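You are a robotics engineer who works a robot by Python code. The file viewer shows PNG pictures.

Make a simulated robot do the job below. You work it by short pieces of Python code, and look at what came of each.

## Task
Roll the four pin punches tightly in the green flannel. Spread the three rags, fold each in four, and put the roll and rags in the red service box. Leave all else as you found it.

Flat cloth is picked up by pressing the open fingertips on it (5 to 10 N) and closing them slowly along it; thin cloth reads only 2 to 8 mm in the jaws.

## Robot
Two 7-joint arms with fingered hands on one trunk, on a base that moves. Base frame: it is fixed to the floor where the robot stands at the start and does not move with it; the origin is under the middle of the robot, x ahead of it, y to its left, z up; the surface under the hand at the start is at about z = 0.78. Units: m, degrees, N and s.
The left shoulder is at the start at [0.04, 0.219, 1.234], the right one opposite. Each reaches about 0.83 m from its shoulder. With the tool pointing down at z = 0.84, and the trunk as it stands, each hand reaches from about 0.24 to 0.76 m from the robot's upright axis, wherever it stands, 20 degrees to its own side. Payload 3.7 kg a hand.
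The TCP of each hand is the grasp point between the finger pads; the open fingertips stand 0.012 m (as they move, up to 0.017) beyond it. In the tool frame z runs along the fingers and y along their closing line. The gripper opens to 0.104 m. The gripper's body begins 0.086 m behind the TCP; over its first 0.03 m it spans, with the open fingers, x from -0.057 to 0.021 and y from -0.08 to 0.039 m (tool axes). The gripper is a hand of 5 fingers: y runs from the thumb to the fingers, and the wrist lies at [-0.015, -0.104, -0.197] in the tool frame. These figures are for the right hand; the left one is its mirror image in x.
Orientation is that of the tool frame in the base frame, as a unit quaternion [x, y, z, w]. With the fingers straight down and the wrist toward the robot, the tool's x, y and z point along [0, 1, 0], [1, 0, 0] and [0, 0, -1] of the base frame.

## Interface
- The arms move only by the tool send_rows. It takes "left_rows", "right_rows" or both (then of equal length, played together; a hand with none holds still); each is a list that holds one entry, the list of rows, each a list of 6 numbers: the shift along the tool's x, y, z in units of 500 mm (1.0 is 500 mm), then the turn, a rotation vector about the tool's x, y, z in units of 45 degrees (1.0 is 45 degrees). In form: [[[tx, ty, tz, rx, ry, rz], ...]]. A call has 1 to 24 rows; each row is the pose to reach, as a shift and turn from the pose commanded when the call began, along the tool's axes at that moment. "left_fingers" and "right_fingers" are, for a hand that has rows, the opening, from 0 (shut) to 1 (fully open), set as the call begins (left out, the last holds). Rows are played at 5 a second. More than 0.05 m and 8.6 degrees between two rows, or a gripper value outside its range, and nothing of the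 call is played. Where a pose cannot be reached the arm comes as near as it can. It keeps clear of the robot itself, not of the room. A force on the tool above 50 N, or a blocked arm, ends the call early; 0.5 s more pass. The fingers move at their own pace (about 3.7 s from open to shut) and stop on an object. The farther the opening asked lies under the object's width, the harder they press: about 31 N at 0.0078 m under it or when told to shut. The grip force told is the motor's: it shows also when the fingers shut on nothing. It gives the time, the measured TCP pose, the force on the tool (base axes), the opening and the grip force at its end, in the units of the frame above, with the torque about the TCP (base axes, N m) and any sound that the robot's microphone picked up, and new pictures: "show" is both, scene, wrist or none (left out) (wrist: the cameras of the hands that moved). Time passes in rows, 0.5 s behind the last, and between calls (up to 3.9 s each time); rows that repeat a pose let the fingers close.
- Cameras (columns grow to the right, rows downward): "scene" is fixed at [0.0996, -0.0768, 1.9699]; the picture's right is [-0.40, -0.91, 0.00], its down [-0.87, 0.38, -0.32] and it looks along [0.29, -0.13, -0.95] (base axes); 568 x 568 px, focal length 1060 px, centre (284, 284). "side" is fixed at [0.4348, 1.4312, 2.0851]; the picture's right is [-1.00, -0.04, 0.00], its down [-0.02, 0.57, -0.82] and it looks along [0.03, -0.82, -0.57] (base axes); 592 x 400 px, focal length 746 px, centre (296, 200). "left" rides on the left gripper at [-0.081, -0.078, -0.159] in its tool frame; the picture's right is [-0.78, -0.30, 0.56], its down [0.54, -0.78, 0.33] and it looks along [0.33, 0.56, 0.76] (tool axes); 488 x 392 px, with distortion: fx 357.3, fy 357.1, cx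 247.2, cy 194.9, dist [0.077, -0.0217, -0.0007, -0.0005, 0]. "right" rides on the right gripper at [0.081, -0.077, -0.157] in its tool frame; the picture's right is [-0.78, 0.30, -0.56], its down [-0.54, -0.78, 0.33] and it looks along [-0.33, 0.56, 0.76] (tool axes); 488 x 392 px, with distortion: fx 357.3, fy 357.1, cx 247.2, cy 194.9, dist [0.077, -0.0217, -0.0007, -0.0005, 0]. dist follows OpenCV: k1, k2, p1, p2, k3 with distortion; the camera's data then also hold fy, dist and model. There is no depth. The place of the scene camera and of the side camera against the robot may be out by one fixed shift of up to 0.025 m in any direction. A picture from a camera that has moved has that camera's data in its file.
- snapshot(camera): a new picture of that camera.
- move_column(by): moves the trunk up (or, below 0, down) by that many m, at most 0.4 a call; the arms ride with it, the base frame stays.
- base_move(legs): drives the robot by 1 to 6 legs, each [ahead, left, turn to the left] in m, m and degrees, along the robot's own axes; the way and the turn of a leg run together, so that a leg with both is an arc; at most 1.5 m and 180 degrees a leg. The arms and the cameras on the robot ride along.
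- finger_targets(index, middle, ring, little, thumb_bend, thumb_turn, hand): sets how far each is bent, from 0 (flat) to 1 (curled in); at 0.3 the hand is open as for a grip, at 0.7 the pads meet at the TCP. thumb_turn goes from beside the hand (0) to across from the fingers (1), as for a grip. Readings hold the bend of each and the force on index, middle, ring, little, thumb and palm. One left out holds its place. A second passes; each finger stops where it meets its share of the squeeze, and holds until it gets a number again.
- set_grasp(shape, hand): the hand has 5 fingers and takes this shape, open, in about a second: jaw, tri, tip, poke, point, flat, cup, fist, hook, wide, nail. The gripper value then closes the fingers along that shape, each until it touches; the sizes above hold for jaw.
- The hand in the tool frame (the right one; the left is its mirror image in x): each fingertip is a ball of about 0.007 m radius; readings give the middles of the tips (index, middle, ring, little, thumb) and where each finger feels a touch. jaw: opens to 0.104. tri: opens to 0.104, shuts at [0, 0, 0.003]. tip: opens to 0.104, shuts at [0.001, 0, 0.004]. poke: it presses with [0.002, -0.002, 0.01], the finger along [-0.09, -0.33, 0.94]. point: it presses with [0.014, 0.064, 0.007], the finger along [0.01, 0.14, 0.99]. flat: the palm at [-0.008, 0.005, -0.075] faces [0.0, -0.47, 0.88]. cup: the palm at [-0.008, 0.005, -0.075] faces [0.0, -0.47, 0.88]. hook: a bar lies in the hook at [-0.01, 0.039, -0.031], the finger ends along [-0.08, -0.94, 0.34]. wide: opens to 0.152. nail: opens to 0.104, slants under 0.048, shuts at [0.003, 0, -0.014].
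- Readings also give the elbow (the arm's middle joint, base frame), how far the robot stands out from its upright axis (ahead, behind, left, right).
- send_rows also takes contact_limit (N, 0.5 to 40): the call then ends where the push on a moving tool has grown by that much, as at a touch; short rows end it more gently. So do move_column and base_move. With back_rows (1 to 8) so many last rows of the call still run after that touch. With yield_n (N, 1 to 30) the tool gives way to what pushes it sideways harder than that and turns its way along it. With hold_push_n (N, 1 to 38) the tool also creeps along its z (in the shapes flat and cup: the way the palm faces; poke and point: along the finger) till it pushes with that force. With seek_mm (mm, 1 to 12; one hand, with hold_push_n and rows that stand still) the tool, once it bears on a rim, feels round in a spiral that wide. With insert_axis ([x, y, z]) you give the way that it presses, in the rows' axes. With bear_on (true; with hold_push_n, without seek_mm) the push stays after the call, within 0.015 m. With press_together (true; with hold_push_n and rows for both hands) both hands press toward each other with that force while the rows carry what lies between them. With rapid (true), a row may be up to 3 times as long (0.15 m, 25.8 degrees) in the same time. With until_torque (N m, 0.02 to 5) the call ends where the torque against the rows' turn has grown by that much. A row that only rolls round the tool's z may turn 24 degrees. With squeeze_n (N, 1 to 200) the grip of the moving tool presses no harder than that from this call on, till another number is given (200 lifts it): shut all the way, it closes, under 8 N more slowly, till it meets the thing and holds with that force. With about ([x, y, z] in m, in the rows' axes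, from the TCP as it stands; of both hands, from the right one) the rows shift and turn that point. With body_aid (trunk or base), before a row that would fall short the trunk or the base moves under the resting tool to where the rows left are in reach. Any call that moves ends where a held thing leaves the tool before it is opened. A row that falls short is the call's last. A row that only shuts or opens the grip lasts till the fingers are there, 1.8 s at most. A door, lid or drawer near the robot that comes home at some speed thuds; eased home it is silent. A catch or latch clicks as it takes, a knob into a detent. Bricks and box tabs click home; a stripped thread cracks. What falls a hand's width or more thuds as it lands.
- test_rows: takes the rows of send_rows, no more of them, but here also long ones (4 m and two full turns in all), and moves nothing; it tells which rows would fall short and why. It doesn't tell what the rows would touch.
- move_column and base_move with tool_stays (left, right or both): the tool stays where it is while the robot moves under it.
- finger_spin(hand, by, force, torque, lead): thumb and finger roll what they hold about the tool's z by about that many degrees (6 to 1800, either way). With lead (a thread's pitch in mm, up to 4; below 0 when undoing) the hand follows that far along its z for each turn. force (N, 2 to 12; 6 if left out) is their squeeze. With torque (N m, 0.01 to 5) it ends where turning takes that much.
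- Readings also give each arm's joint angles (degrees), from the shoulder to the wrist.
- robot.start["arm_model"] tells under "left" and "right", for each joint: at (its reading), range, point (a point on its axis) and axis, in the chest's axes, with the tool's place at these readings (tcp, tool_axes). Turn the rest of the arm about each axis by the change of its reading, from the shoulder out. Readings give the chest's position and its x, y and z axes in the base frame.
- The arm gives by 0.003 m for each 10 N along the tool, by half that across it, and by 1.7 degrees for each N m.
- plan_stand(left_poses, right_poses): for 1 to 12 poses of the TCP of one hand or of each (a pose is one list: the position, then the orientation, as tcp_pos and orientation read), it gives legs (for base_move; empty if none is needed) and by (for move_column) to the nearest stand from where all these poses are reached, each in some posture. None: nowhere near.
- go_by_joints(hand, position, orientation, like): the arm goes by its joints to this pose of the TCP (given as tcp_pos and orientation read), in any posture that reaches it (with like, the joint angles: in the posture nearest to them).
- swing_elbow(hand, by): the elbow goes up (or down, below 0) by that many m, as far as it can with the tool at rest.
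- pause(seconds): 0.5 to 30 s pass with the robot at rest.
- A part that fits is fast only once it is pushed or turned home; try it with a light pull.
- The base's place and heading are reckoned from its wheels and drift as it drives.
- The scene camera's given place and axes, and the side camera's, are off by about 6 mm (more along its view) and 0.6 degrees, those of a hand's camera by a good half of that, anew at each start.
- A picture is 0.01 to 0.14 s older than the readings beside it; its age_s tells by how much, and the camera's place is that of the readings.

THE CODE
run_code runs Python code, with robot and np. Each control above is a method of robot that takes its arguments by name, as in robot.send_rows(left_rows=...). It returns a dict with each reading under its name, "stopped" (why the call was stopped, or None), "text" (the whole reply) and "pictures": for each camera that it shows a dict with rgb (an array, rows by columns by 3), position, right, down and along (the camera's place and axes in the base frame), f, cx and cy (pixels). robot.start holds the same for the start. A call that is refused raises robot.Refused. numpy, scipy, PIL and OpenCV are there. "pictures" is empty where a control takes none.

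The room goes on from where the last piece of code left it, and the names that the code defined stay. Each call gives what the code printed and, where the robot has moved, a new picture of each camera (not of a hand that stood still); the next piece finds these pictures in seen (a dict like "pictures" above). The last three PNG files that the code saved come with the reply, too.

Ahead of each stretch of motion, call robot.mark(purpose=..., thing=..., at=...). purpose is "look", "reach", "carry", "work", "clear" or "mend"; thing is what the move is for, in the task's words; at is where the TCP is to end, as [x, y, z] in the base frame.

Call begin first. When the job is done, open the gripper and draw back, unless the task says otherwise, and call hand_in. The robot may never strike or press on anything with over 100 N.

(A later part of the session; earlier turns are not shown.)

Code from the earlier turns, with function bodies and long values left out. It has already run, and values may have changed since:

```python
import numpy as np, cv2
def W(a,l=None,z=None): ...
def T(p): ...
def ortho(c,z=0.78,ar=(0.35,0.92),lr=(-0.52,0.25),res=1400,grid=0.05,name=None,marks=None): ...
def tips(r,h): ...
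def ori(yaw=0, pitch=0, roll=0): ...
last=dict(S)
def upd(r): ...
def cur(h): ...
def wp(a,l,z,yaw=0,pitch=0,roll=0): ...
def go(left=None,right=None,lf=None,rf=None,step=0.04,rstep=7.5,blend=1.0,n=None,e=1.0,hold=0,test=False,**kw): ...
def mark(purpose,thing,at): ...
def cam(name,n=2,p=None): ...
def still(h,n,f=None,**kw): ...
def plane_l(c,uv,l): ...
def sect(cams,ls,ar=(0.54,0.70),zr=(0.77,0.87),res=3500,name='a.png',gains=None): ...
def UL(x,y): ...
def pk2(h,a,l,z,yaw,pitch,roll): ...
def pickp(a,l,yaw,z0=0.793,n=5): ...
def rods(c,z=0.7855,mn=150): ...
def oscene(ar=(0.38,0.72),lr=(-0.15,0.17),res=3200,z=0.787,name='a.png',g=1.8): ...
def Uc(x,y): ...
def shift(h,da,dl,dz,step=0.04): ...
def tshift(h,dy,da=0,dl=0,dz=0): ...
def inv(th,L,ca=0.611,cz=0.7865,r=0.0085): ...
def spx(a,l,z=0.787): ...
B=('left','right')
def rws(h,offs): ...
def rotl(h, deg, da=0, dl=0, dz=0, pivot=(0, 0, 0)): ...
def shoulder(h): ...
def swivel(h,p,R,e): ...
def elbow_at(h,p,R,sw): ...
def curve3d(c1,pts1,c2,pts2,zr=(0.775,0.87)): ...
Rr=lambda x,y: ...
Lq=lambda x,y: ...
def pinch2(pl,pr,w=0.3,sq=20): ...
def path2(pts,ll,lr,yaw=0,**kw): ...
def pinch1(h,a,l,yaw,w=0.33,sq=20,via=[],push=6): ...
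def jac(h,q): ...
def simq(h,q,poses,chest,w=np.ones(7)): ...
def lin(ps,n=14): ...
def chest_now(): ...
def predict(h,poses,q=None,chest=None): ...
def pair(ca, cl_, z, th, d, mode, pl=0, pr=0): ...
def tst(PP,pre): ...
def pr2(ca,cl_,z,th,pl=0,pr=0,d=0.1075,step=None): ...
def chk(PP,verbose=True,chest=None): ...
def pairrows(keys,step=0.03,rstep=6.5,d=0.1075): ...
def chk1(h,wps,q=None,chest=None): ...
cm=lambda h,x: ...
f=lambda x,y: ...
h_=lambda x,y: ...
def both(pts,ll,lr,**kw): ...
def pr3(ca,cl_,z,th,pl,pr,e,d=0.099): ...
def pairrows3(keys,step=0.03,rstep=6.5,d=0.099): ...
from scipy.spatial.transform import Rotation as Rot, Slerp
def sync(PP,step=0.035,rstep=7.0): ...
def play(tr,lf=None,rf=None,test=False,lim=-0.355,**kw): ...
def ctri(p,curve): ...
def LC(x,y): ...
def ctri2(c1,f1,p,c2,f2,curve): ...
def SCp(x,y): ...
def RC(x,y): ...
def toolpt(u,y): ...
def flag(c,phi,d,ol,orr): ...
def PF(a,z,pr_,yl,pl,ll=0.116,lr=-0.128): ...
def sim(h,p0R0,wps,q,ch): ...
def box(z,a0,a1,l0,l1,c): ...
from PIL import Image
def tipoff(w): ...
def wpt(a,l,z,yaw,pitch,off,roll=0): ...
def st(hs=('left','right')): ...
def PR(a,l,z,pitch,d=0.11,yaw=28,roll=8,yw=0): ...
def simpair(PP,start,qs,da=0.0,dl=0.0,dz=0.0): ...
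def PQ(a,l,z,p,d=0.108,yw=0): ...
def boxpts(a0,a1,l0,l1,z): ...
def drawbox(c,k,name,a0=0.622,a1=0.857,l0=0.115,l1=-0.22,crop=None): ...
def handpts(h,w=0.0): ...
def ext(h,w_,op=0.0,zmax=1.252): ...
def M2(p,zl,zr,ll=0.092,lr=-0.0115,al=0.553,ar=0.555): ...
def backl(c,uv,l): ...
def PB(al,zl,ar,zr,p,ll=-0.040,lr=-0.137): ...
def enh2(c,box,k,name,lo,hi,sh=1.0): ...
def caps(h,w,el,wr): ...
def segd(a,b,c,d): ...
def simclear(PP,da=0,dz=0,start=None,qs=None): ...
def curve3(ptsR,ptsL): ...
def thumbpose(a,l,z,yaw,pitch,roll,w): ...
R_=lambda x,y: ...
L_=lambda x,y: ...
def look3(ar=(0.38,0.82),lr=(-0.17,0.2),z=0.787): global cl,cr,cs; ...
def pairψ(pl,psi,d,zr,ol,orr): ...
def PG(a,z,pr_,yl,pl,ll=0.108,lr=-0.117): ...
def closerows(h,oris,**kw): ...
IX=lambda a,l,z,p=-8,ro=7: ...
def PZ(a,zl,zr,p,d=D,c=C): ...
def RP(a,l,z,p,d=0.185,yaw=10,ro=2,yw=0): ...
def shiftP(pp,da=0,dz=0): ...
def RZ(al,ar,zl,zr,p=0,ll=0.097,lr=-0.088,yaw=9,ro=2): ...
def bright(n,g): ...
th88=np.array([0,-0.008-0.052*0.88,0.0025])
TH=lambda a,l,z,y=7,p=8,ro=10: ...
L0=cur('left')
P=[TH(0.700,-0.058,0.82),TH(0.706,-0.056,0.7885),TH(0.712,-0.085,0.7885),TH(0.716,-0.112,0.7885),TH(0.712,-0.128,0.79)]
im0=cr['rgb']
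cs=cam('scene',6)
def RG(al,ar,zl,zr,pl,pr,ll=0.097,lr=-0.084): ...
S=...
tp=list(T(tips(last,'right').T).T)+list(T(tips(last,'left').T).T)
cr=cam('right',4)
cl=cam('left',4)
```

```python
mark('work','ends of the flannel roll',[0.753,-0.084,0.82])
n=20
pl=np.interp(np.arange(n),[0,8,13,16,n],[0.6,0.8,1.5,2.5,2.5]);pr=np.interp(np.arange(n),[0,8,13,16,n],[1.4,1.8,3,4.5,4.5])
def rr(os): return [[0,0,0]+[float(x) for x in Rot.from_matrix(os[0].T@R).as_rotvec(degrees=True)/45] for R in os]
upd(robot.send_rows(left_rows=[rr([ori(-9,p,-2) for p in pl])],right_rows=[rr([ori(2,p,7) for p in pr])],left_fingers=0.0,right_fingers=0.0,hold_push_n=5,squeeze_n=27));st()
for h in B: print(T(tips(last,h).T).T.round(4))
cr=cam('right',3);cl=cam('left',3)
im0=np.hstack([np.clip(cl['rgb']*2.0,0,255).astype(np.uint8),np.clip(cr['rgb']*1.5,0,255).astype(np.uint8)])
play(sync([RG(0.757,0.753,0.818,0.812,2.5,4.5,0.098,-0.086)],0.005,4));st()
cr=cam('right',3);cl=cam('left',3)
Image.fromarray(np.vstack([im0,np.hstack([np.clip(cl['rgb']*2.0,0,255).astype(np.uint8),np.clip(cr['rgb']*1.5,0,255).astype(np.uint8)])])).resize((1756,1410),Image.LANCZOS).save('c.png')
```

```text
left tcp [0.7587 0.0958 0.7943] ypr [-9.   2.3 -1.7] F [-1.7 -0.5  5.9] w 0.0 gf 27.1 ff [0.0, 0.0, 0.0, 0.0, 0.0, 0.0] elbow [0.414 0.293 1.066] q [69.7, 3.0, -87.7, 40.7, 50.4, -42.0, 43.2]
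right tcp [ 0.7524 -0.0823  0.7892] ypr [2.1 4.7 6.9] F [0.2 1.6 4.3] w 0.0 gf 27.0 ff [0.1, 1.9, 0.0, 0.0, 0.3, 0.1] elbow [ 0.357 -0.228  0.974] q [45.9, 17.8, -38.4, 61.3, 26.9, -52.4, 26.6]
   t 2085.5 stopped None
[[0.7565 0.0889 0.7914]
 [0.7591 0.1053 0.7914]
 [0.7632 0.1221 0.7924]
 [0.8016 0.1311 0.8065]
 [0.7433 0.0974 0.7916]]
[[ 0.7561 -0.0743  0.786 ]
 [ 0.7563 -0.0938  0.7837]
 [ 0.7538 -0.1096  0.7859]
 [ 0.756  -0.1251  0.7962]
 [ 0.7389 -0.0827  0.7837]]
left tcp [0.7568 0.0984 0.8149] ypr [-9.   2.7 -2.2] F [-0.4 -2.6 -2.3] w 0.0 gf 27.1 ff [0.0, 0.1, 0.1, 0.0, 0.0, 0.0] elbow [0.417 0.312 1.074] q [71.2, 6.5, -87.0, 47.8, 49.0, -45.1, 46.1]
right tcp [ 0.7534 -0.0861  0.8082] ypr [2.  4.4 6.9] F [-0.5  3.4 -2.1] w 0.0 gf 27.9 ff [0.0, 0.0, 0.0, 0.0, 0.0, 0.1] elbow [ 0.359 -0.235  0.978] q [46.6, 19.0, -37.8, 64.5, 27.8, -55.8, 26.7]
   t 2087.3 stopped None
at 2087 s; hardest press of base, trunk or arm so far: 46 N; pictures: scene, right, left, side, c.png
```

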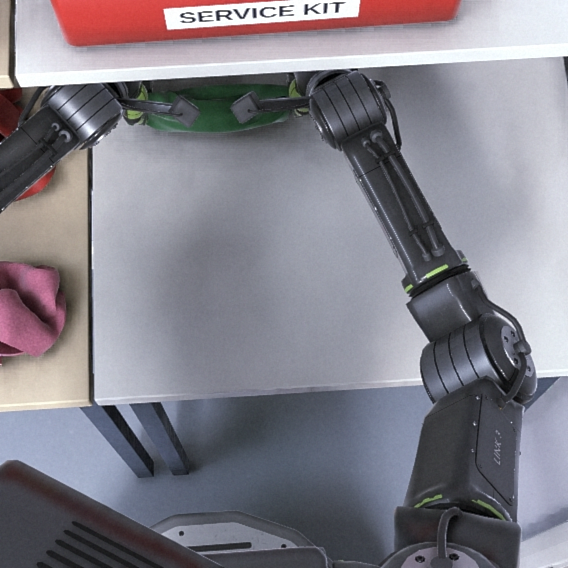

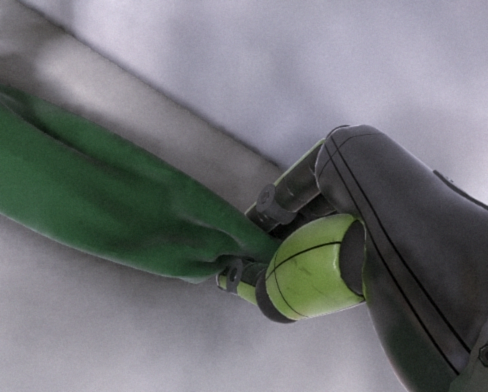

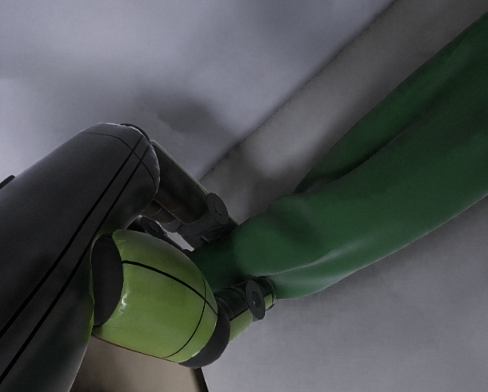

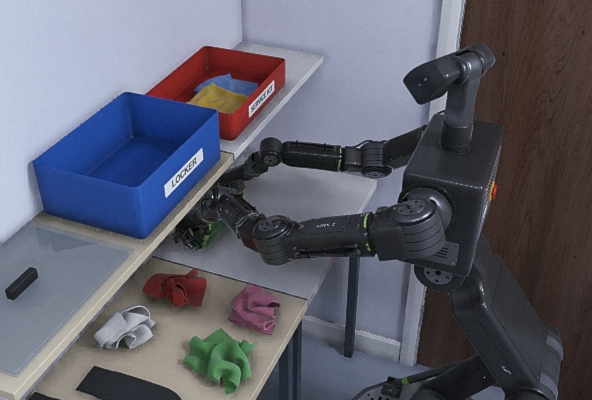

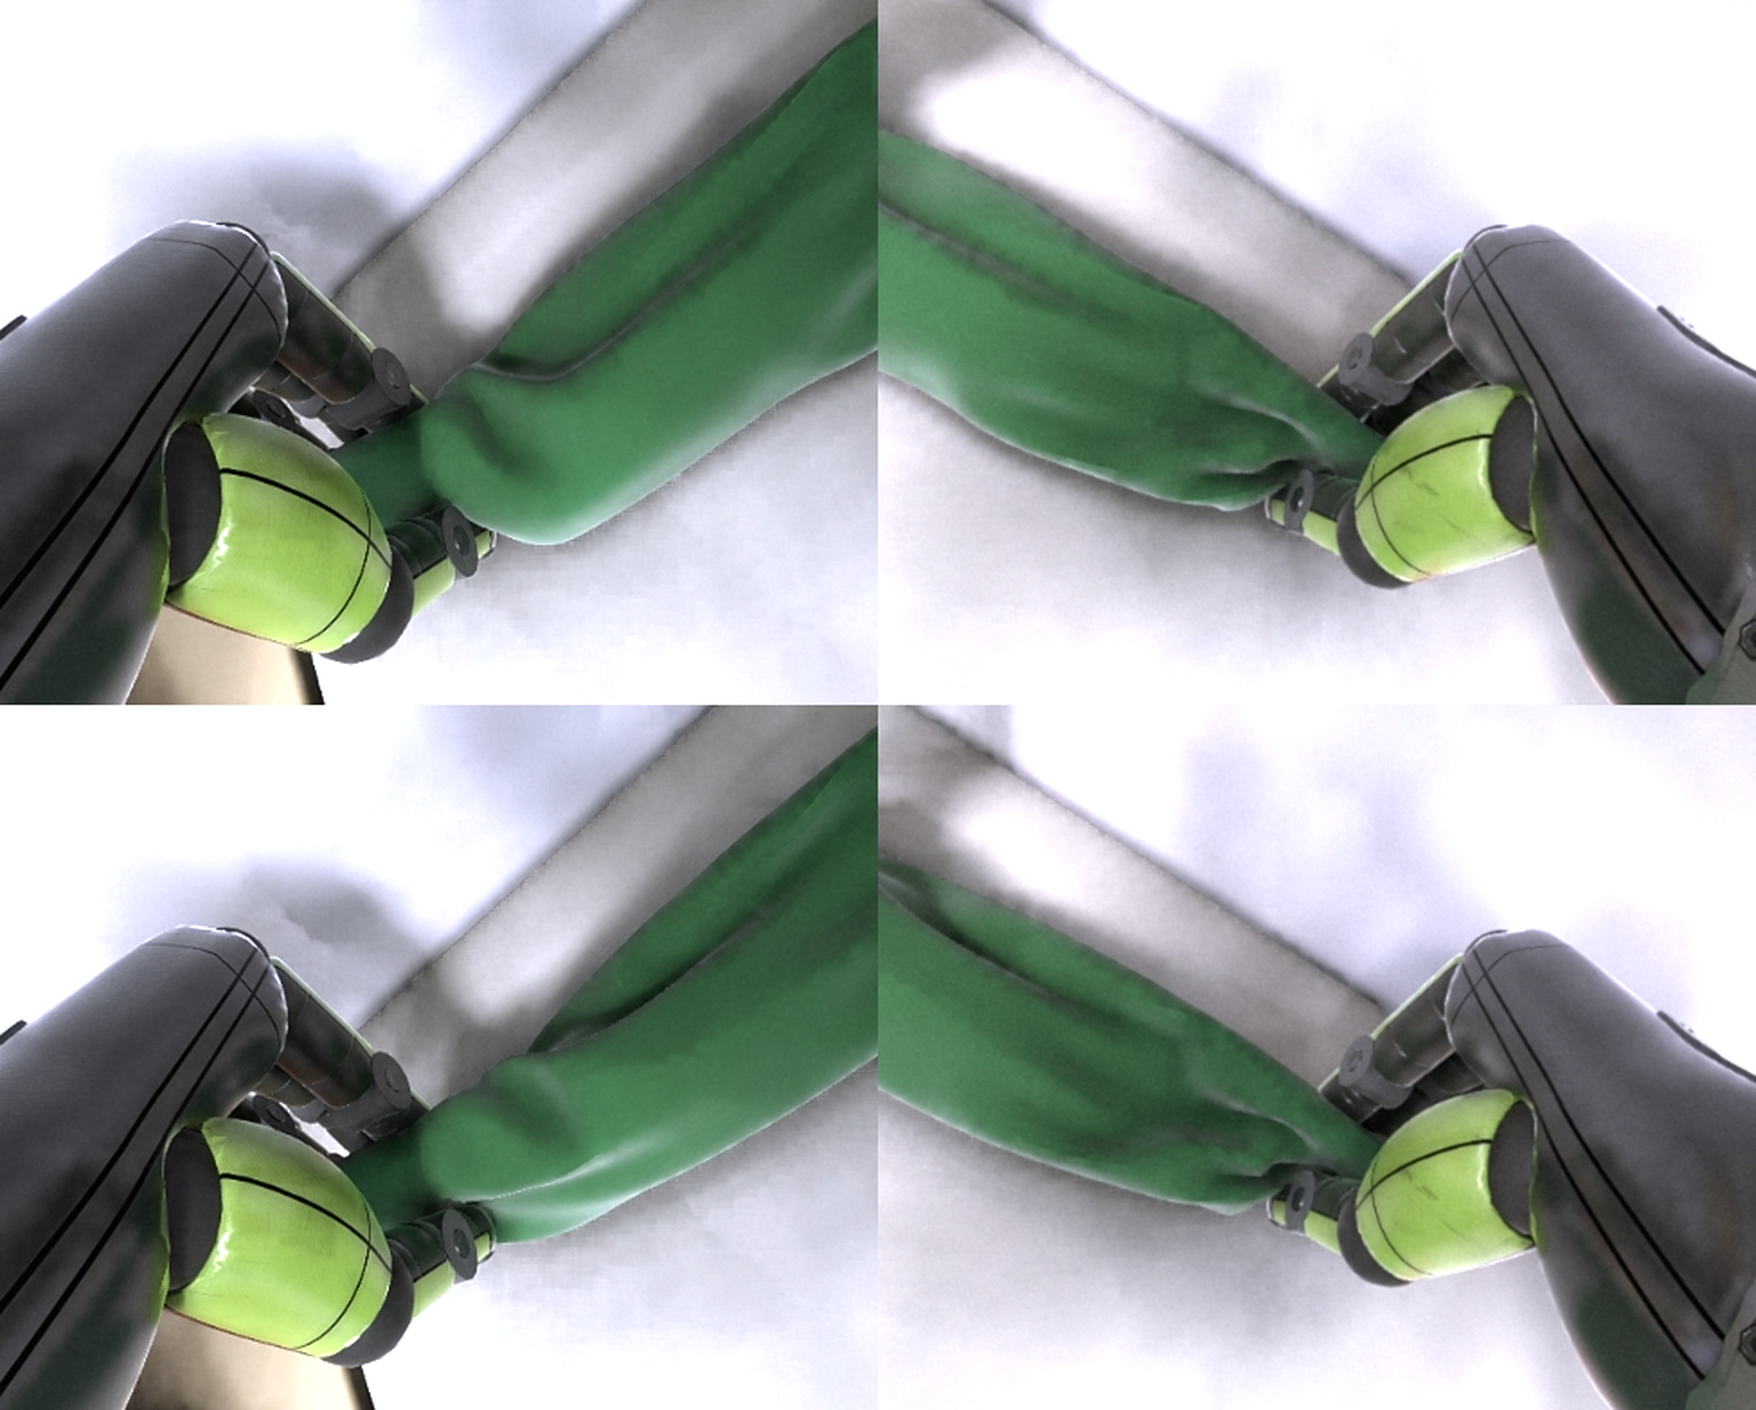

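```python
mark('carry','flannel roll to the red service box',[0.79,-0.14,1.22])
def RH(a,c,z,p,d=0.185):
    Rp=ori(0,p,0)@ori(0,0,0).T
    return ((W(a,c+d/2,z+0.006),Rp@ori(-9,2.5,-2)),(W(a,c-d/2,z),Rp@ori(2+min(5,p/4),4.5,7)))
play(sync([RH(0.745,0.006,0.83,0),RH(0.70,0.012,0.838,2)],0.014,4));st()
upd(robot.base_move(legs=[[-0.062,0,0]]));st()
play(sync([RH(0.59,0.022,0.842,4)],0.014,4));st()
cs=cam('scene',4);cr=cam('right',4);cl=cam('left',4);cd=cam('side',6)
Image.fromarray(np.hstack([np.clip(cl['rgb']*1.8,0,255).astype(np.uint8),np.clip(cr['rgb']*1.3,0,255).astype(np.uint8)])).resize((1952,784),Image.LANCZOS).save('c.png')
enh2(cd,(205,165,325,275),8,'b.png',5,140,0.6)
enh2(cs,(70,130,350,290),4,'a.png',10,160,0.6)
```

```text
left tcp [0.6991 0.1052 0.8446] ypr [-9.3  4.5 -2. ] F [-0.2 -3.5 -2.7] w 0.0 gf 26.6 ff [0.0, 0.0, 0.0, 0.0, 0.0, 0.0] elbow [0.407 0.378 1.083] q [72.3, 18.5, -88.9, 75.6, 39.6, -54.9, 61.9]
right tcp [ 0.699  -0.0804  0.8378] ypr [2.4 6.3 7.1] F [-0.5  4.  -2.4] w 0.0 gf 27.0 ff [0.1, 0.0, 0.0, 0.1, 0.0, 0.1] elbow [ 0.324 -0.269  0.959] q [39.0, 25.2, -36.3, 86.1, 24.6, -64.5, 34.0]
   t 2089.3 stopped None
left tcp [0.6369 0.1042 0.8457] ypr [-9.3  4.5 -2. ] F [-0.3 -2.9 -2.6] w 0.0 gf 27.3 ff [0.0, 0.0, 0.0, 0.0, 0.1, 0.1] elbow [0.345 0.376 1.083] q [72.4, 18.4, -88.9, 75.5, 39.7, -54.9, 61.8]
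right tcp [ 0.6364 -0.0816  0.8387] ypr [2.5 6.3 7.1] F [-0.3  4.3 -1.5] w 0.0 gf 27.1 ff [0.0, 0.0, 0.1, 0.0, 0.0, 0.1] elbow [ 0.263 -0.269  0.959] q [39.1, 25.2, -36.3, 86.1, 24.6, -64.5, 34.0]
   t 2090.8 stopped None
left tcp [0.5904 0.1146 0.8481] ypr [-9.1  6.3 -1.7] F [-0.3 -2.7 -2.4] w 0.0 gf 27.1 ff [0.0, 0.1, 0.1, 0.1, 0.0, 0.1] elbow [0.329 0.412 1.075] q [70.0, 25.2, -88.7, 91.1, 31.9, -61.1, 69.8]
right tcp [ 0.5906 -0.07    0.8419] ypr [2.8 8.5 7. ] F [-0.5  3.6 -2. ] w 0.0 gf 27.5 ff [0.0, 0.1, 0.0, 0.0, 0.0, 0.0] elbow [ 0.232 -0.285  0.942] q [31.8, 28.1, -35.9, 99.6, 19.6, -67.7, 39.6]
   t 2092.6 stopped None
at 2093 s; hardest press of base, trunk or arm so far: 46 N; pictures: scene, right, left, side, c.png, b.png, a.png
```

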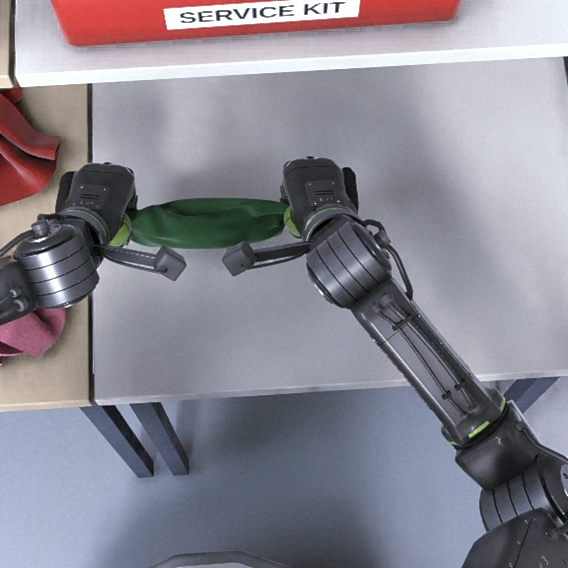

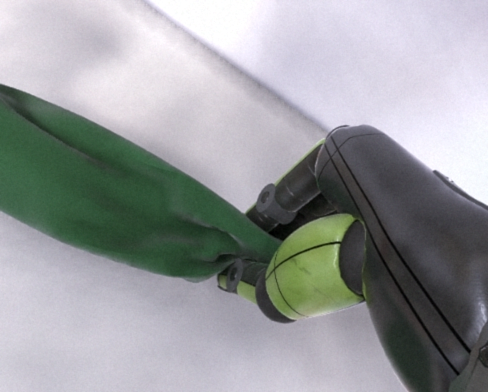

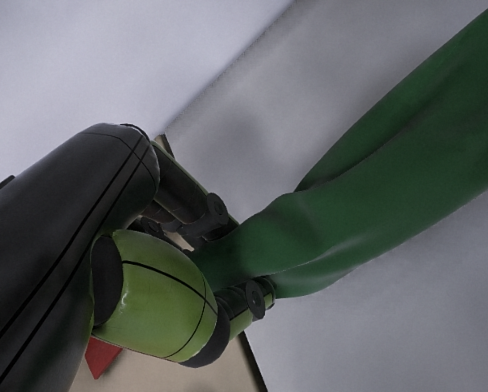

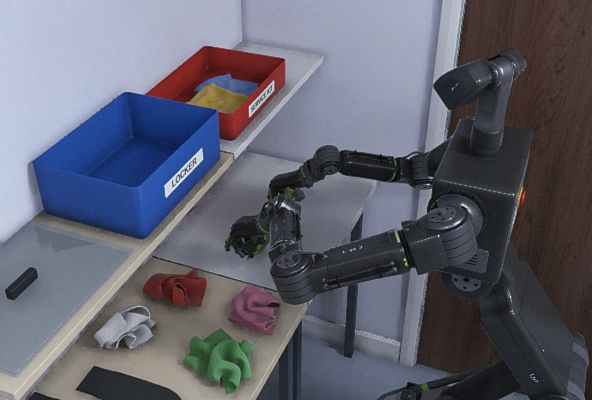

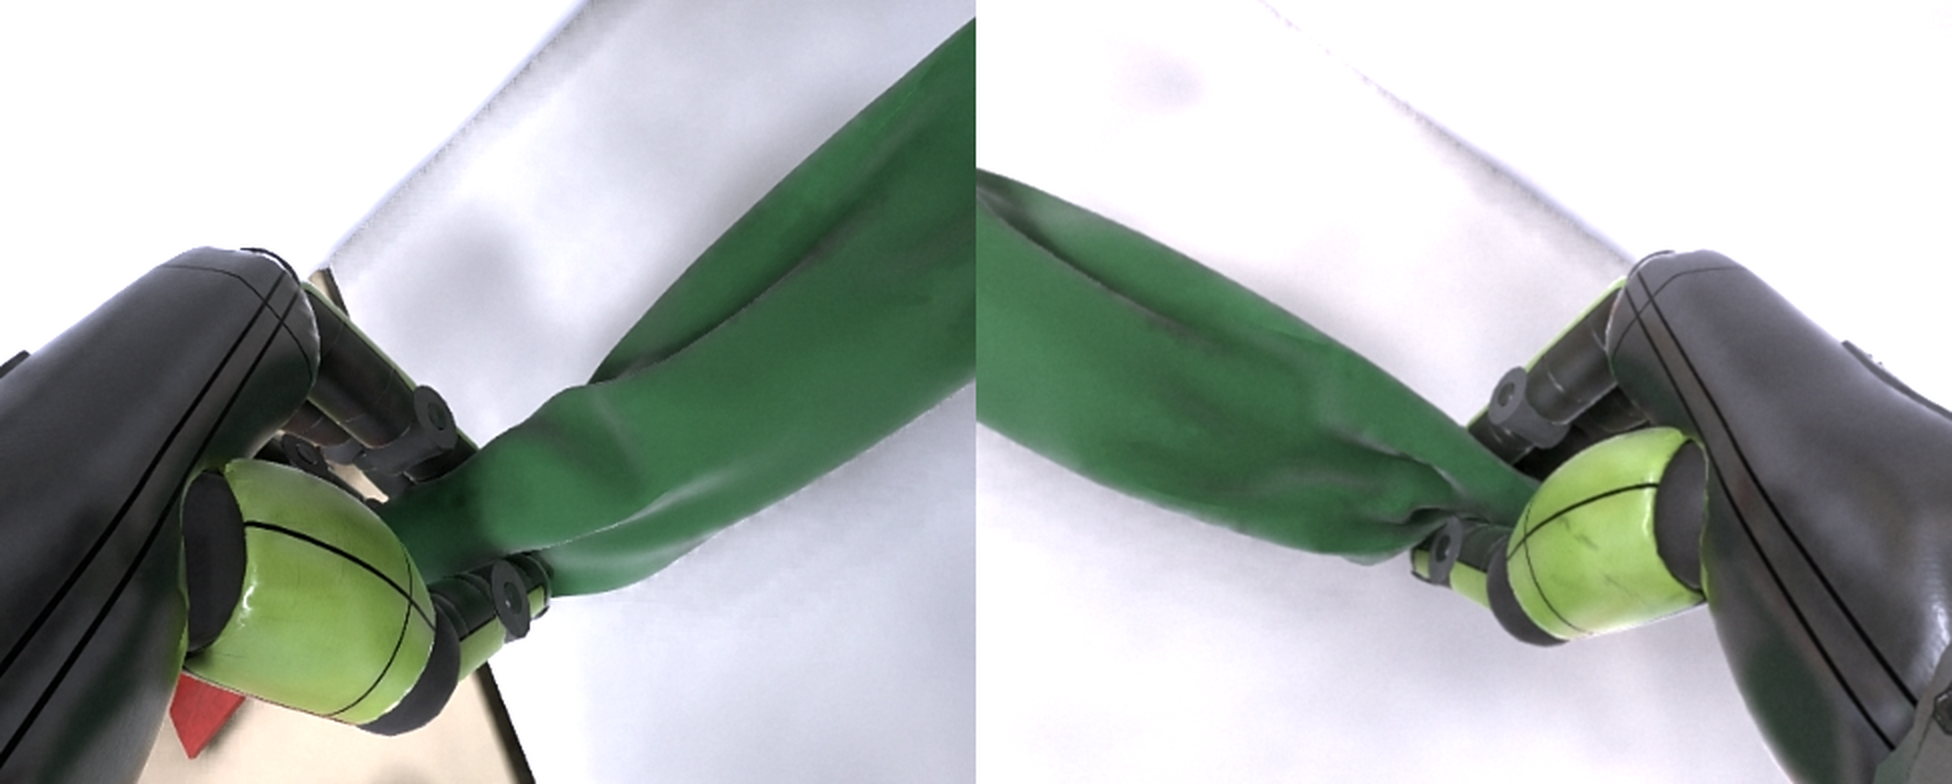

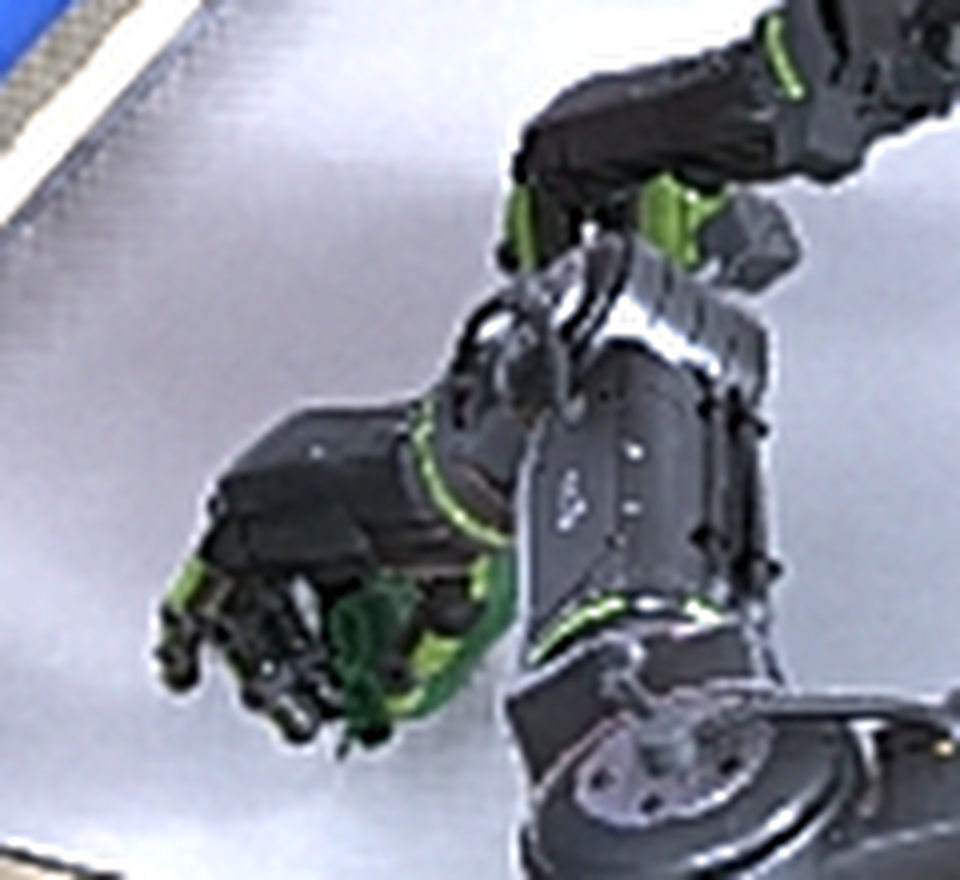

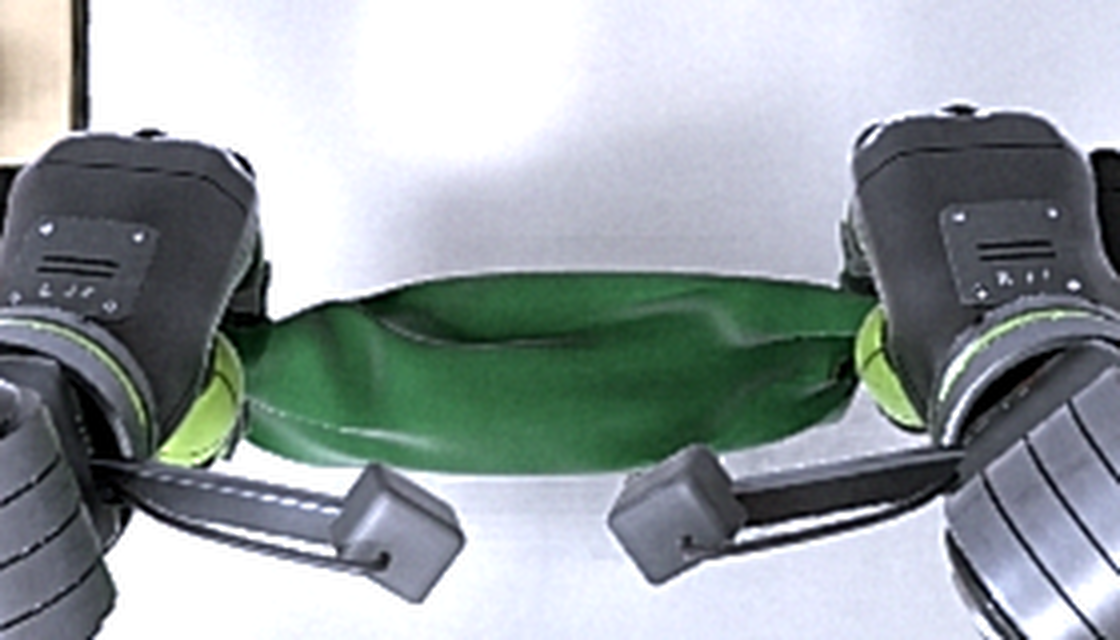

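```python
A1=[RH(0.555,0.032,0.885,7)]
q=simclear(A1)
s2=shiftP(A1[-1],0,0.05)
UP=[RH(0.522,0.04,1.08,20),RH(0.522,0.035,1.21,28),RH(0.538,0.005,1.315,31)]
q=simclear(UP,0,0.05,s2,q)
print('box')
s3=shiftP(UP[-1],0.08,0)
BX=[RH(0.70,-0.035,1.312,23),RH(0.79,-0.048,1.285,19),RH(0.81,-0.049,1.245,18),RH(0.811,-0.049,1.208,18)]
q=simclear(BX,0.08,0.05,s3,q)
for w_ in UP+BX: print('R',ext('right',w_[1],0.0,1.255),'|| L',ext('left',w_[0],0.0,1.255))
print(ext('right',BX[-1][1],0.25,1.255),ext('left',BX[-1][0],0.25,1.255),ext('left',BX[-1][0],0.76,1.255))
```

```text
l [0.555 0.124 0.891] el [0.32 0.44 1.09] wr [0.42 0.16 1.07] mg 39 q4 | r [ 0.555 -0.06   0.885] el [ 0.22 -0.3   0.94] wr [ 0.42 -0.11  1.05] mg 31 q4 |  clear 0.018 cam-cam
l [0.522 0.132 1.086] el [0.32 0.46 1.2 ] wr [0.35 0.17 1.23] mg 19 q4 | r [ 0.522 -0.052  1.08 ] el [ 0.25 -0.31  1.02] wr [ 0.35 -0.11  1.22] mg 13 q4 |  clear 0.024 cam-cam
l [0.522 0.127 1.216] el [0.33 0.45 1.26] wr [0.34 0.17 1.33] mg 19 q4 | r [ 0.522 -0.057  1.21 ] el [ 0.31 -0.29  1.09] wr [ 0.33 -0.11  1.32] mg 11 q4 |  clear 0.024 cam-cam
l [0.538 0.098 1.321] el [0.34 0.41 1.32] wr [0.35 0.14 1.43] mg 20 q4 | r [ 0.538 -0.087  1.315] el [ 0.34 -0.29  1.16] wr [ 0.35 -0.14  1.42] mg 12 q6 |  clear 0.024 cam-cam
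box
l [0.7   0.057 1.318] el [0.43 0.34 1.32] wr [0.53 0.1  1.45] mg 23 q6 | r [ 0.7   -0.127  1.312] el [ 0.43 -0.29  1.18] wr [ 0.52 -0.18  1.44] mg 12 q6 |  clear 0.024 cam-cam
l [0.79  0.044 1.291] el [0.44 0.28 1.32] wr [0.63 0.08 1.44] mg 22 q2 | r [ 0.79  -0.14   1.285] el [ 0.44 -0.26  1.2 ] wr [ 0.62 -0.19  1.42] mg 20 q6 |  clear 0.023 cam-cam
l [0.81  0.044 1.251] el [0.44 0.27 1.3 ] wr [0.65 0.08 1.4 ] mg 20 q2 | r [ 0.81  -0.142  1.245] el [ 0.44 -0.26  1.18] wr [ 0.64 -0.19  1.39] mg 32 q6 |  clear 0.023 cam-cam
l [0.811 0.043 1.214] el [0.45 0.28 1.28] wr [0.65 0.08 1.36] mg 20 q2 | r [ 0.811 -0.142  1.208] el [ 0.43 -0.26  1.16] wr [ 0.65 -0.19  1.35] mg 37 q6 |  clear 0.023 cam-cam
R a 0.412..0.551 l -0.127..-0.031 zmin 1.064 | all amax 0.551 || L a 0.413..0.552 l 0.104..0.199 zmin 1.071 | all amax 0.552
R a 0.429..0.546 l -0.106..-0.037 zmin 1.193 | all amax 0.546 || L a 0.436..0.545 l 0.103..0.175 zmin 1.199 | all amax 0.547
R above, zmin 1.298 || L above, zmin 1.304
R above, zmin 1.296 || L above, zmin 1.302
R above, zmin 1.270 || L above, zmin 1.276
R a 0.767..0.833 l -0.173..-0.125 zmin 1.230 | all amax 0.840 || L a 0.799..0.833 l 0.027..0.075 zmin 1.236 | all amax 0.841
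R a 0.731..0.841 l -0.197..-0.121 zmin 1.193 | all amax 0.841 || L a 0.744..0.842 l 0.019..0.091 zmin 1.199 | all amax 0.842
a 0.731..0.851 l -0.196..-0.120 zmin 1.188 | all amax 0.851 a 0.742..0.852 l 0.018..0.088 zmin 1.195 | all amax 0.852 a 0.737..0.870 l 0.021..0.084 zmin 1.185 | all amax 0.871
at 2093 s; hardest press of base, trunk or arm so far: 46 N; pictures: none, as the robot has not moved
```

```python
def tooltips(h):
    p,R=cur(h);return ((tips(last,h)-p)@R).round(4)
print(tooltips('left'));print([k for k in last if 'left' in k])
play(sync(A1,0.014,4),0.0,None,squeeze_n=27);st()
print(tooltips('left'));print(tooltips('right'))
print({k:last[k] for k in last if 'bend' in k})
```

```text
[[-0.0059  0.0001  0.0029]
 [ 0.01   -0.0015  0.0036]
 [ 0.0268  0.0002  0.0011]
 [ 0.0413  0.0373 -0.012 ]
 [-0.0019 -0.0154  0.0025]]
['left_tcp_pos', 'left_orientation', 'left_force', 'left_torque', 'left_grip_width', 'left_grasp_force', 'left_shape', 'left_bend', 'left_finger forces', 'left_fingertips', 'left_joint angles', 'left_elbow', 'trunk travel left (down, up)', "left joints allow a turn about the tool's z of", 'left_mean force', 'left_touch', 'stopped in row 9 (left hand)', 'stopped in row 4 (left hand)', 'stopped in row 7 (left hand)', 'stopped in row 5 (left hand)', 'stopped in row 8 (left hand)', 'left_still pressing with', 'stopped in row 2 (left hand)', 'left hand out of reach, approached as far as the arm can']
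left tcp [0.5548 0.124  0.8909] ypr [-9.2  9.6 -0.7] F [-0.3 -2.4 -2.4] w 0.0 gf 26.8 ff [0.1, 0.1, 0.0, 0.0, 0.0, 0.0] elbow [0.321 0.438 1.092] q [72.6, 30.5, -88.7, 105.4, 29.1, -69.1, 74.9]
right tcp [ 0.5553 -0.0605  0.8845] ypr [ 4.1 11.6  6.4] F [-0.2  3.4 -2.1] w 0.0 gf 27.2 ff [0.1, 0.0, 0.1, 0.0, 0.0, 0.0] elbow [ 0.221 -0.297  0.943] q [30.0, 30.4, -35.2, 112.5, 17.8, -74.7, 42.3]
   t 2094.5 stopped None
[[-0.0059  0.0001  0.0029]
 [ 0.01   -0.0015  0.0036]
 [ 0.0268  0.0002  0.0011]
 [ 0.0413  0.0373 -0.012 ]
 [-0.0019 -0.0154  0.0025]]
[[ 0.0074  0.0043  0.0051]
 [-0.0129  0.0039  0.0043]
 [-0.0276  0.0001 -0.    ]
 [-0.0418  0.0026 -0.0119]
 [-0.0004 -0.0122  0.0041]]
{'left_bend': [0.71, 0.72, 0.72, 0.49, 0.62, 1.0], 'right_bend': [0.69, 0.7, 0.72, 0.72, 0.68, 1.0]}
at 2095 s; hardest press of base, trunk or arm so far: 46 N; pictures: scene, right, left, side
```

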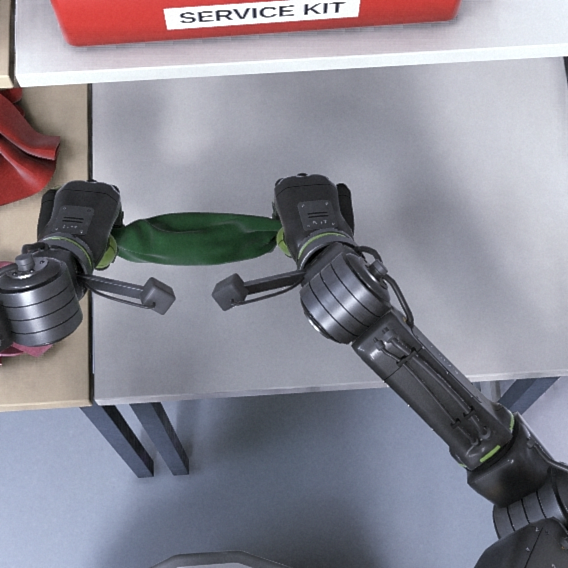

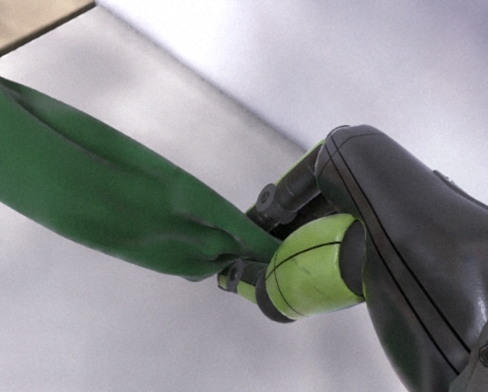

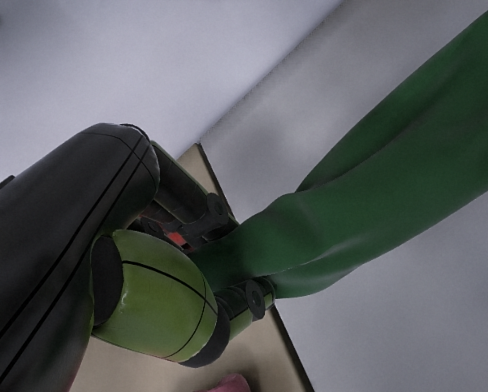

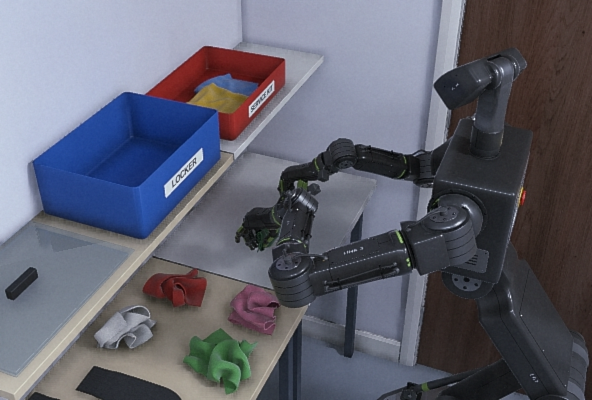

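```python
upd(robot.move_column(by=0.05));print(T(chest_now()[0]))
tr=sync(UP,0.024,5);play(tr,test='q');play(tr);st()
ok=all(T(np.array(last[h+'_force']))[2]<-1.2 for h in B);print(ok)
cr=cam('right',1);cl=cam('left',1);cd=cam('side',3)
Image.fromarray(np.hstack([np.clip(cl['rgb']*1.5,0,255).astype(np.uint8),cr['rgb']])).resize((1464,588),Image.LANCZOS).save('c.png')
enh2(cd,(190,10,360,160),6,'b.png',10,170,0.6)
```

```text
[0.0231 0.0681 1.2247]
left n 18 elbow l min 0.409 max 0.461 zmin 1.145 zmax 1.320 amax 0.334 wrist l min 0.137 q end [107.  24. -69. 109.  47. -91.  66.] margin [ 63.  47.  58.  19. 117.  24.  95.]
right n 18 elbow l min -0.307 max -0.289 zmin 0.995 zmax 1.162 amax 0.343 wrist l min -0.141 q end [  73.   29.  -21.  121.   36. -103.   35.] margin [ 97.  52. 112.  12. 128.  12. 129.]
left tcp [0.5368 0.0966 1.322 ] ypr [-10.8  33.    3.6] F [ 0.  -2.  -2.6] w 0.0 gf 26.7 ff [0.1, 0.0, 0.0, 0.0, 0.0, 0.0] elbow [0.334 0.407 1.32 ] q [107.0, 24.1, -67.7, 109.6, 46.4, -92.1, 65.3]
right tcp [ 0.5391 -0.0874  1.3158] ypr [ 8.4 34.7  2.5] F [-0.4  3.4 -2.3] w 0.0 gf 26.9 ff [0.0, 0.0, 0.1, 0.0, 0.0, 0.1] elbow [ 0.345 -0.284  1.164] q [73.9, 27.6, -21.4, 120.2, 35.7, -104.3, 34.3]
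   t 2101.1 stopped None
True
at 2101 s; hardest press of base, trunk or arm so far: 46 N; pictures: scene, right, left, side, c.png, b.png
```

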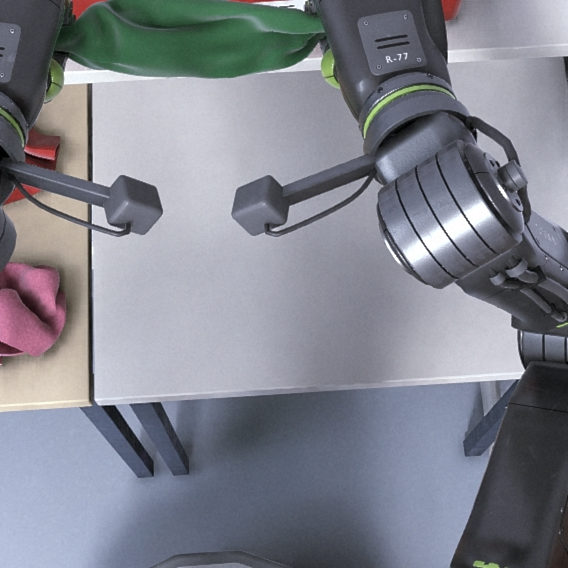

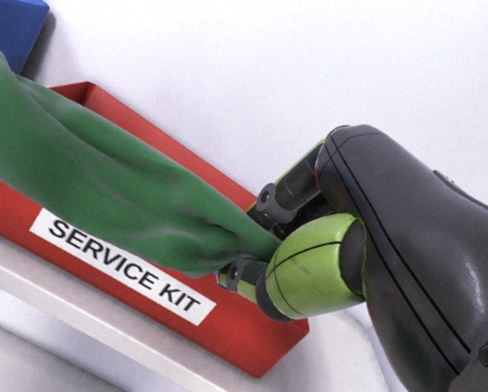

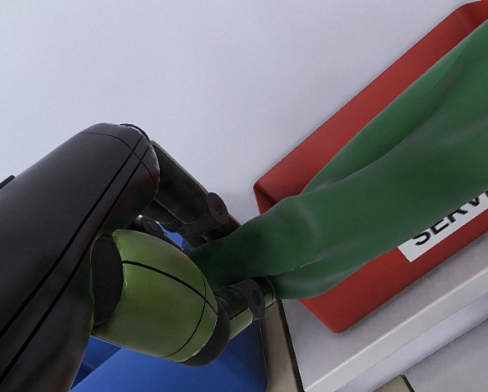

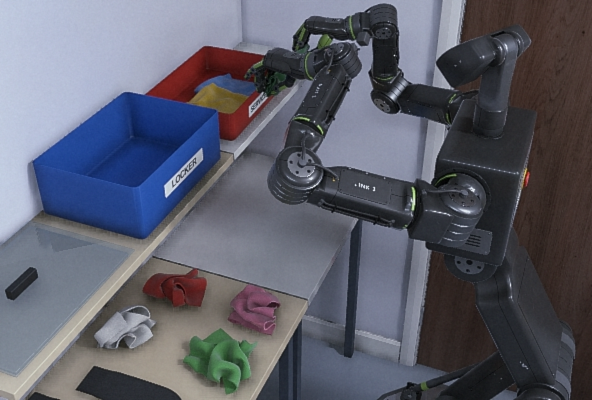

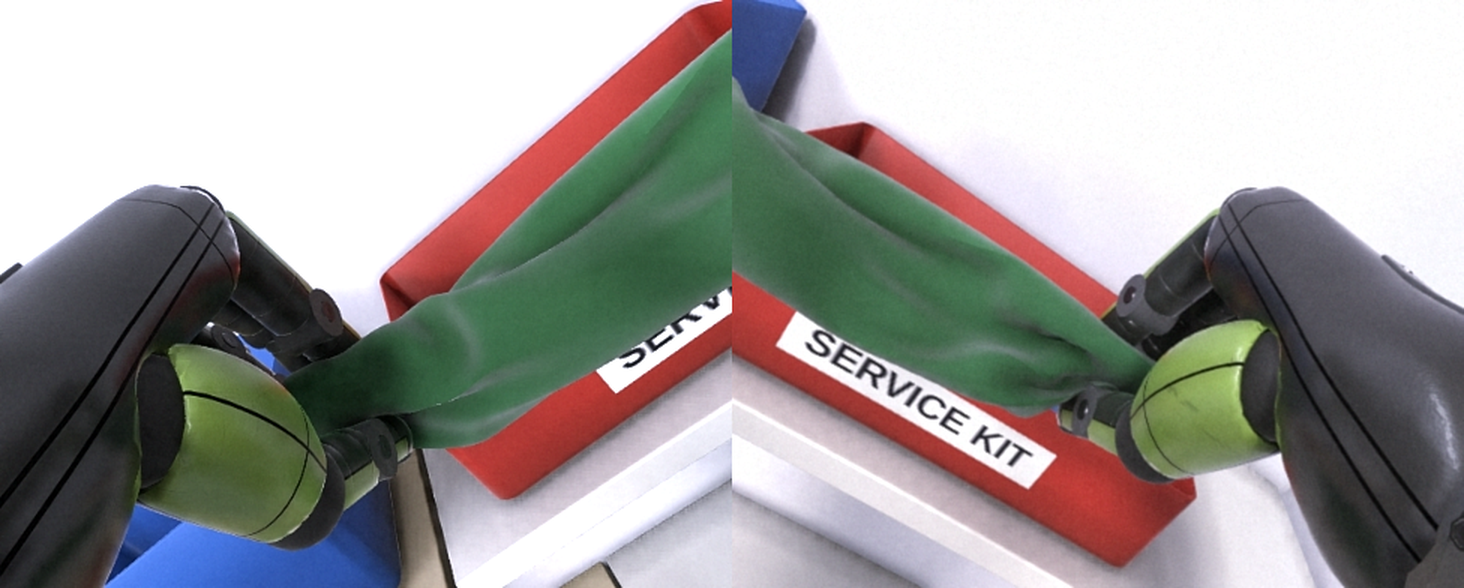

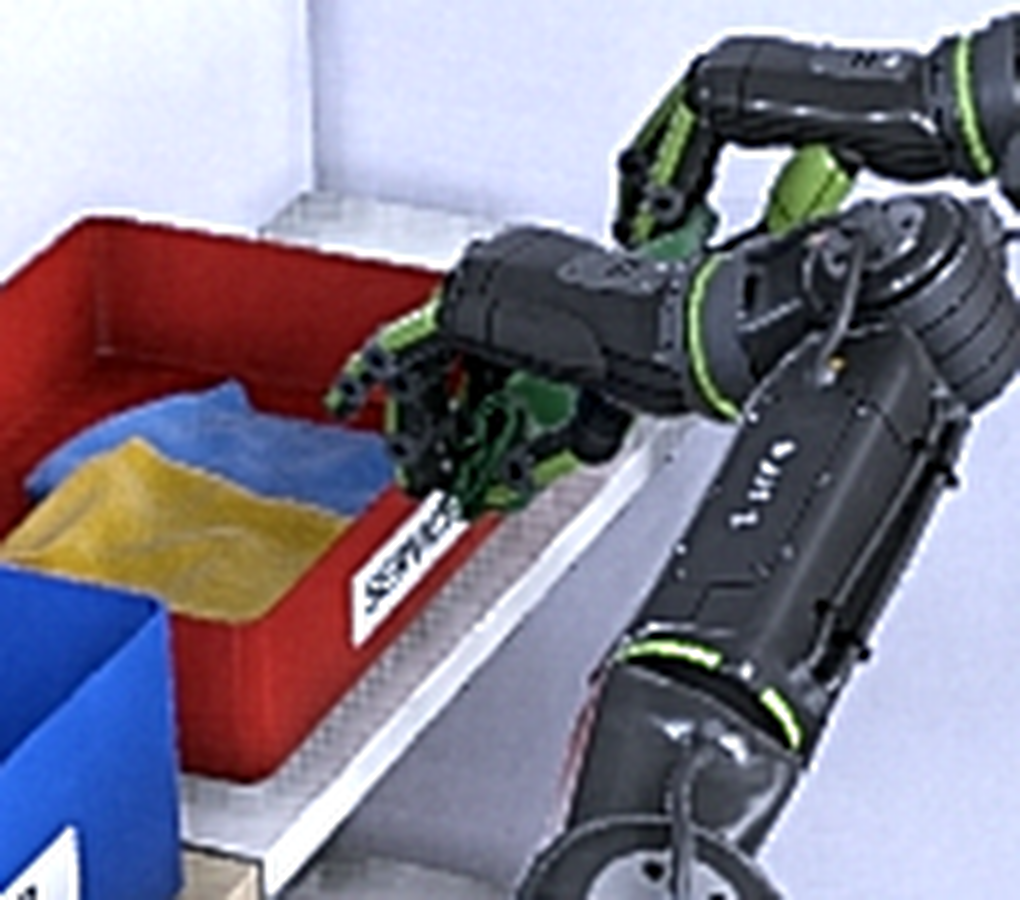

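```python
tr=sync([RH(0.58,-0.032,1.313,28)],0.016,4);play(tr,test='q');play(tr)
upd(robot.base_move(legs=[[0.078,0,0]]));st();print(T(chest_now()[0]))
tr=sync([RH(0.73,-0.044,1.303,22),RH(0.785,-0.048,1.275,19),RH(0.796,-0.048,1.252,18)],0.016,4);play(tr,test='q');play(tr,contact_limit=None) if False else play(tr);st()
cr=cam('right',3);cl=cam('left',3);cd=cam('side',4)
Image.fromarray(np.hstack([np.clip(cl['rgb']*1.4,0,255).astype(np.uint8),cr['rgb']])).resize((1952,784),Image.LANCZOS).save('c.png')
enh2(cd,(140,10,310,140),7,'b.png',10,180,0.6)
for h in B: print(T(tips(last,h).T).T.round(4))
```

```text
left n 5 elbow l min 0.365 max 0.402 zmin 1.319 zmax 1.320 amax 0.349 wrist l min 0.100 q end [107.  16. -70.  95.  46. -87.  62.] margin [ 63.  39.  77.  37. 118.  24. 107.]
right n 5 elbow l min -0.298 max -0.286 zmin 1.160 zmax 1.162 amax 0.345 wrist l min -0.178 q end [ 73.  30. -19. 110.  39. -97.  27.] margin [ 97.  51. 126.  25. 125.  12. 139.]
left tcp [0.6592 0.0628 1.318 ] ypr [-10.1  30.2   2.9] F [-0.  -2.2 -2.6] w 0.0 gf 27.0 ff [0.1, 0.0, 0.0, 0.0, 0.1, 0.1] elbow [0.422 0.369 1.325] q [107.5, 16.5, -70.6, 95.8, 46.1, -87.0, 62.5]
right tcp [ 0.6591 -0.1227  1.3117] ypr [ 8.3 32.5  3.2] F [-0.4  3.6 -2. ] w 0.0 gf 27.6 ff [0.0, 0.0, 0.1, 0.0, 0.0, 0.0] elbow [ 0.415 -0.296  1.161] q [72.7, 30.4, -18.6, 110.9, 38.5, -97.6, 27.3]
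   t 2104.3 stopped None
[0.1026 0.0691 1.2246]
left n 12 elbow l min 0.280 max 0.364 zmin 1.300 zmax 1.322 amax 0.443 wrist l min 0.084 q end [103.   0. -72.  50.  51. -67.  41.] margin [ 63.  23.  75.  48. 113.  29. 111.]
right n 12 elbow l min -0.295 max -0.258 zmin 1.160 zmax 1.187 amax 0.440 wrist l min -0.193 q end [ 78.  23. -24.  73.  37. -80.  13.] margin [ 91.  46. 123.  35. 125.  19. 146.]
left tcp [0.7947 0.0443 1.258 ] ypr [-9.6 20.5  0.9] F [-0.  -1.9 -2.5] w 0.0 gf 27.3 ff [0.1, 0.0, 0.1, 0.1, 0.1, 0.0] elbow [0.44  0.284 1.3  ] q [102.5, 1.1, -72.0, 51.9, 50.8, -67.7, 41.5]
right tcp [ 0.7946 -0.1398  1.2531] ypr [ 7.2 22.3  4.8] F [-0.3  3.2 -2.1] w 0.0 gf 27.6 ff [0.1, 0.0, 0.0, 0.1, 0.0, 0.0] elbow [ 0.436 -0.258  1.181] q [77.8, 23.2, -24.1, 73.5, 36.9, -81.1, 13.1]
   t 2107.6 stopped None
[[0.7949 0.0383 1.2552]
 [0.7962 0.0542 1.2543]
 [0.7996 0.0706 1.2574]
 [0.8316 0.0797 1.2829]
 [0.781  0.0447 1.2502]]
[[ 0.7989 -0.1322  1.2492]
 [ 0.8022 -0.1511  1.248 ]
 [ 0.799  -0.167   1.251 ]
 [ 0.7991 -0.1822  1.2619]
 [ 0.7849 -0.1411  1.2447]]
at 2108 s; hardest press of base, trunk or arm so far: 46 N; pictures: scene, right, left, side, c.png, b.png
```

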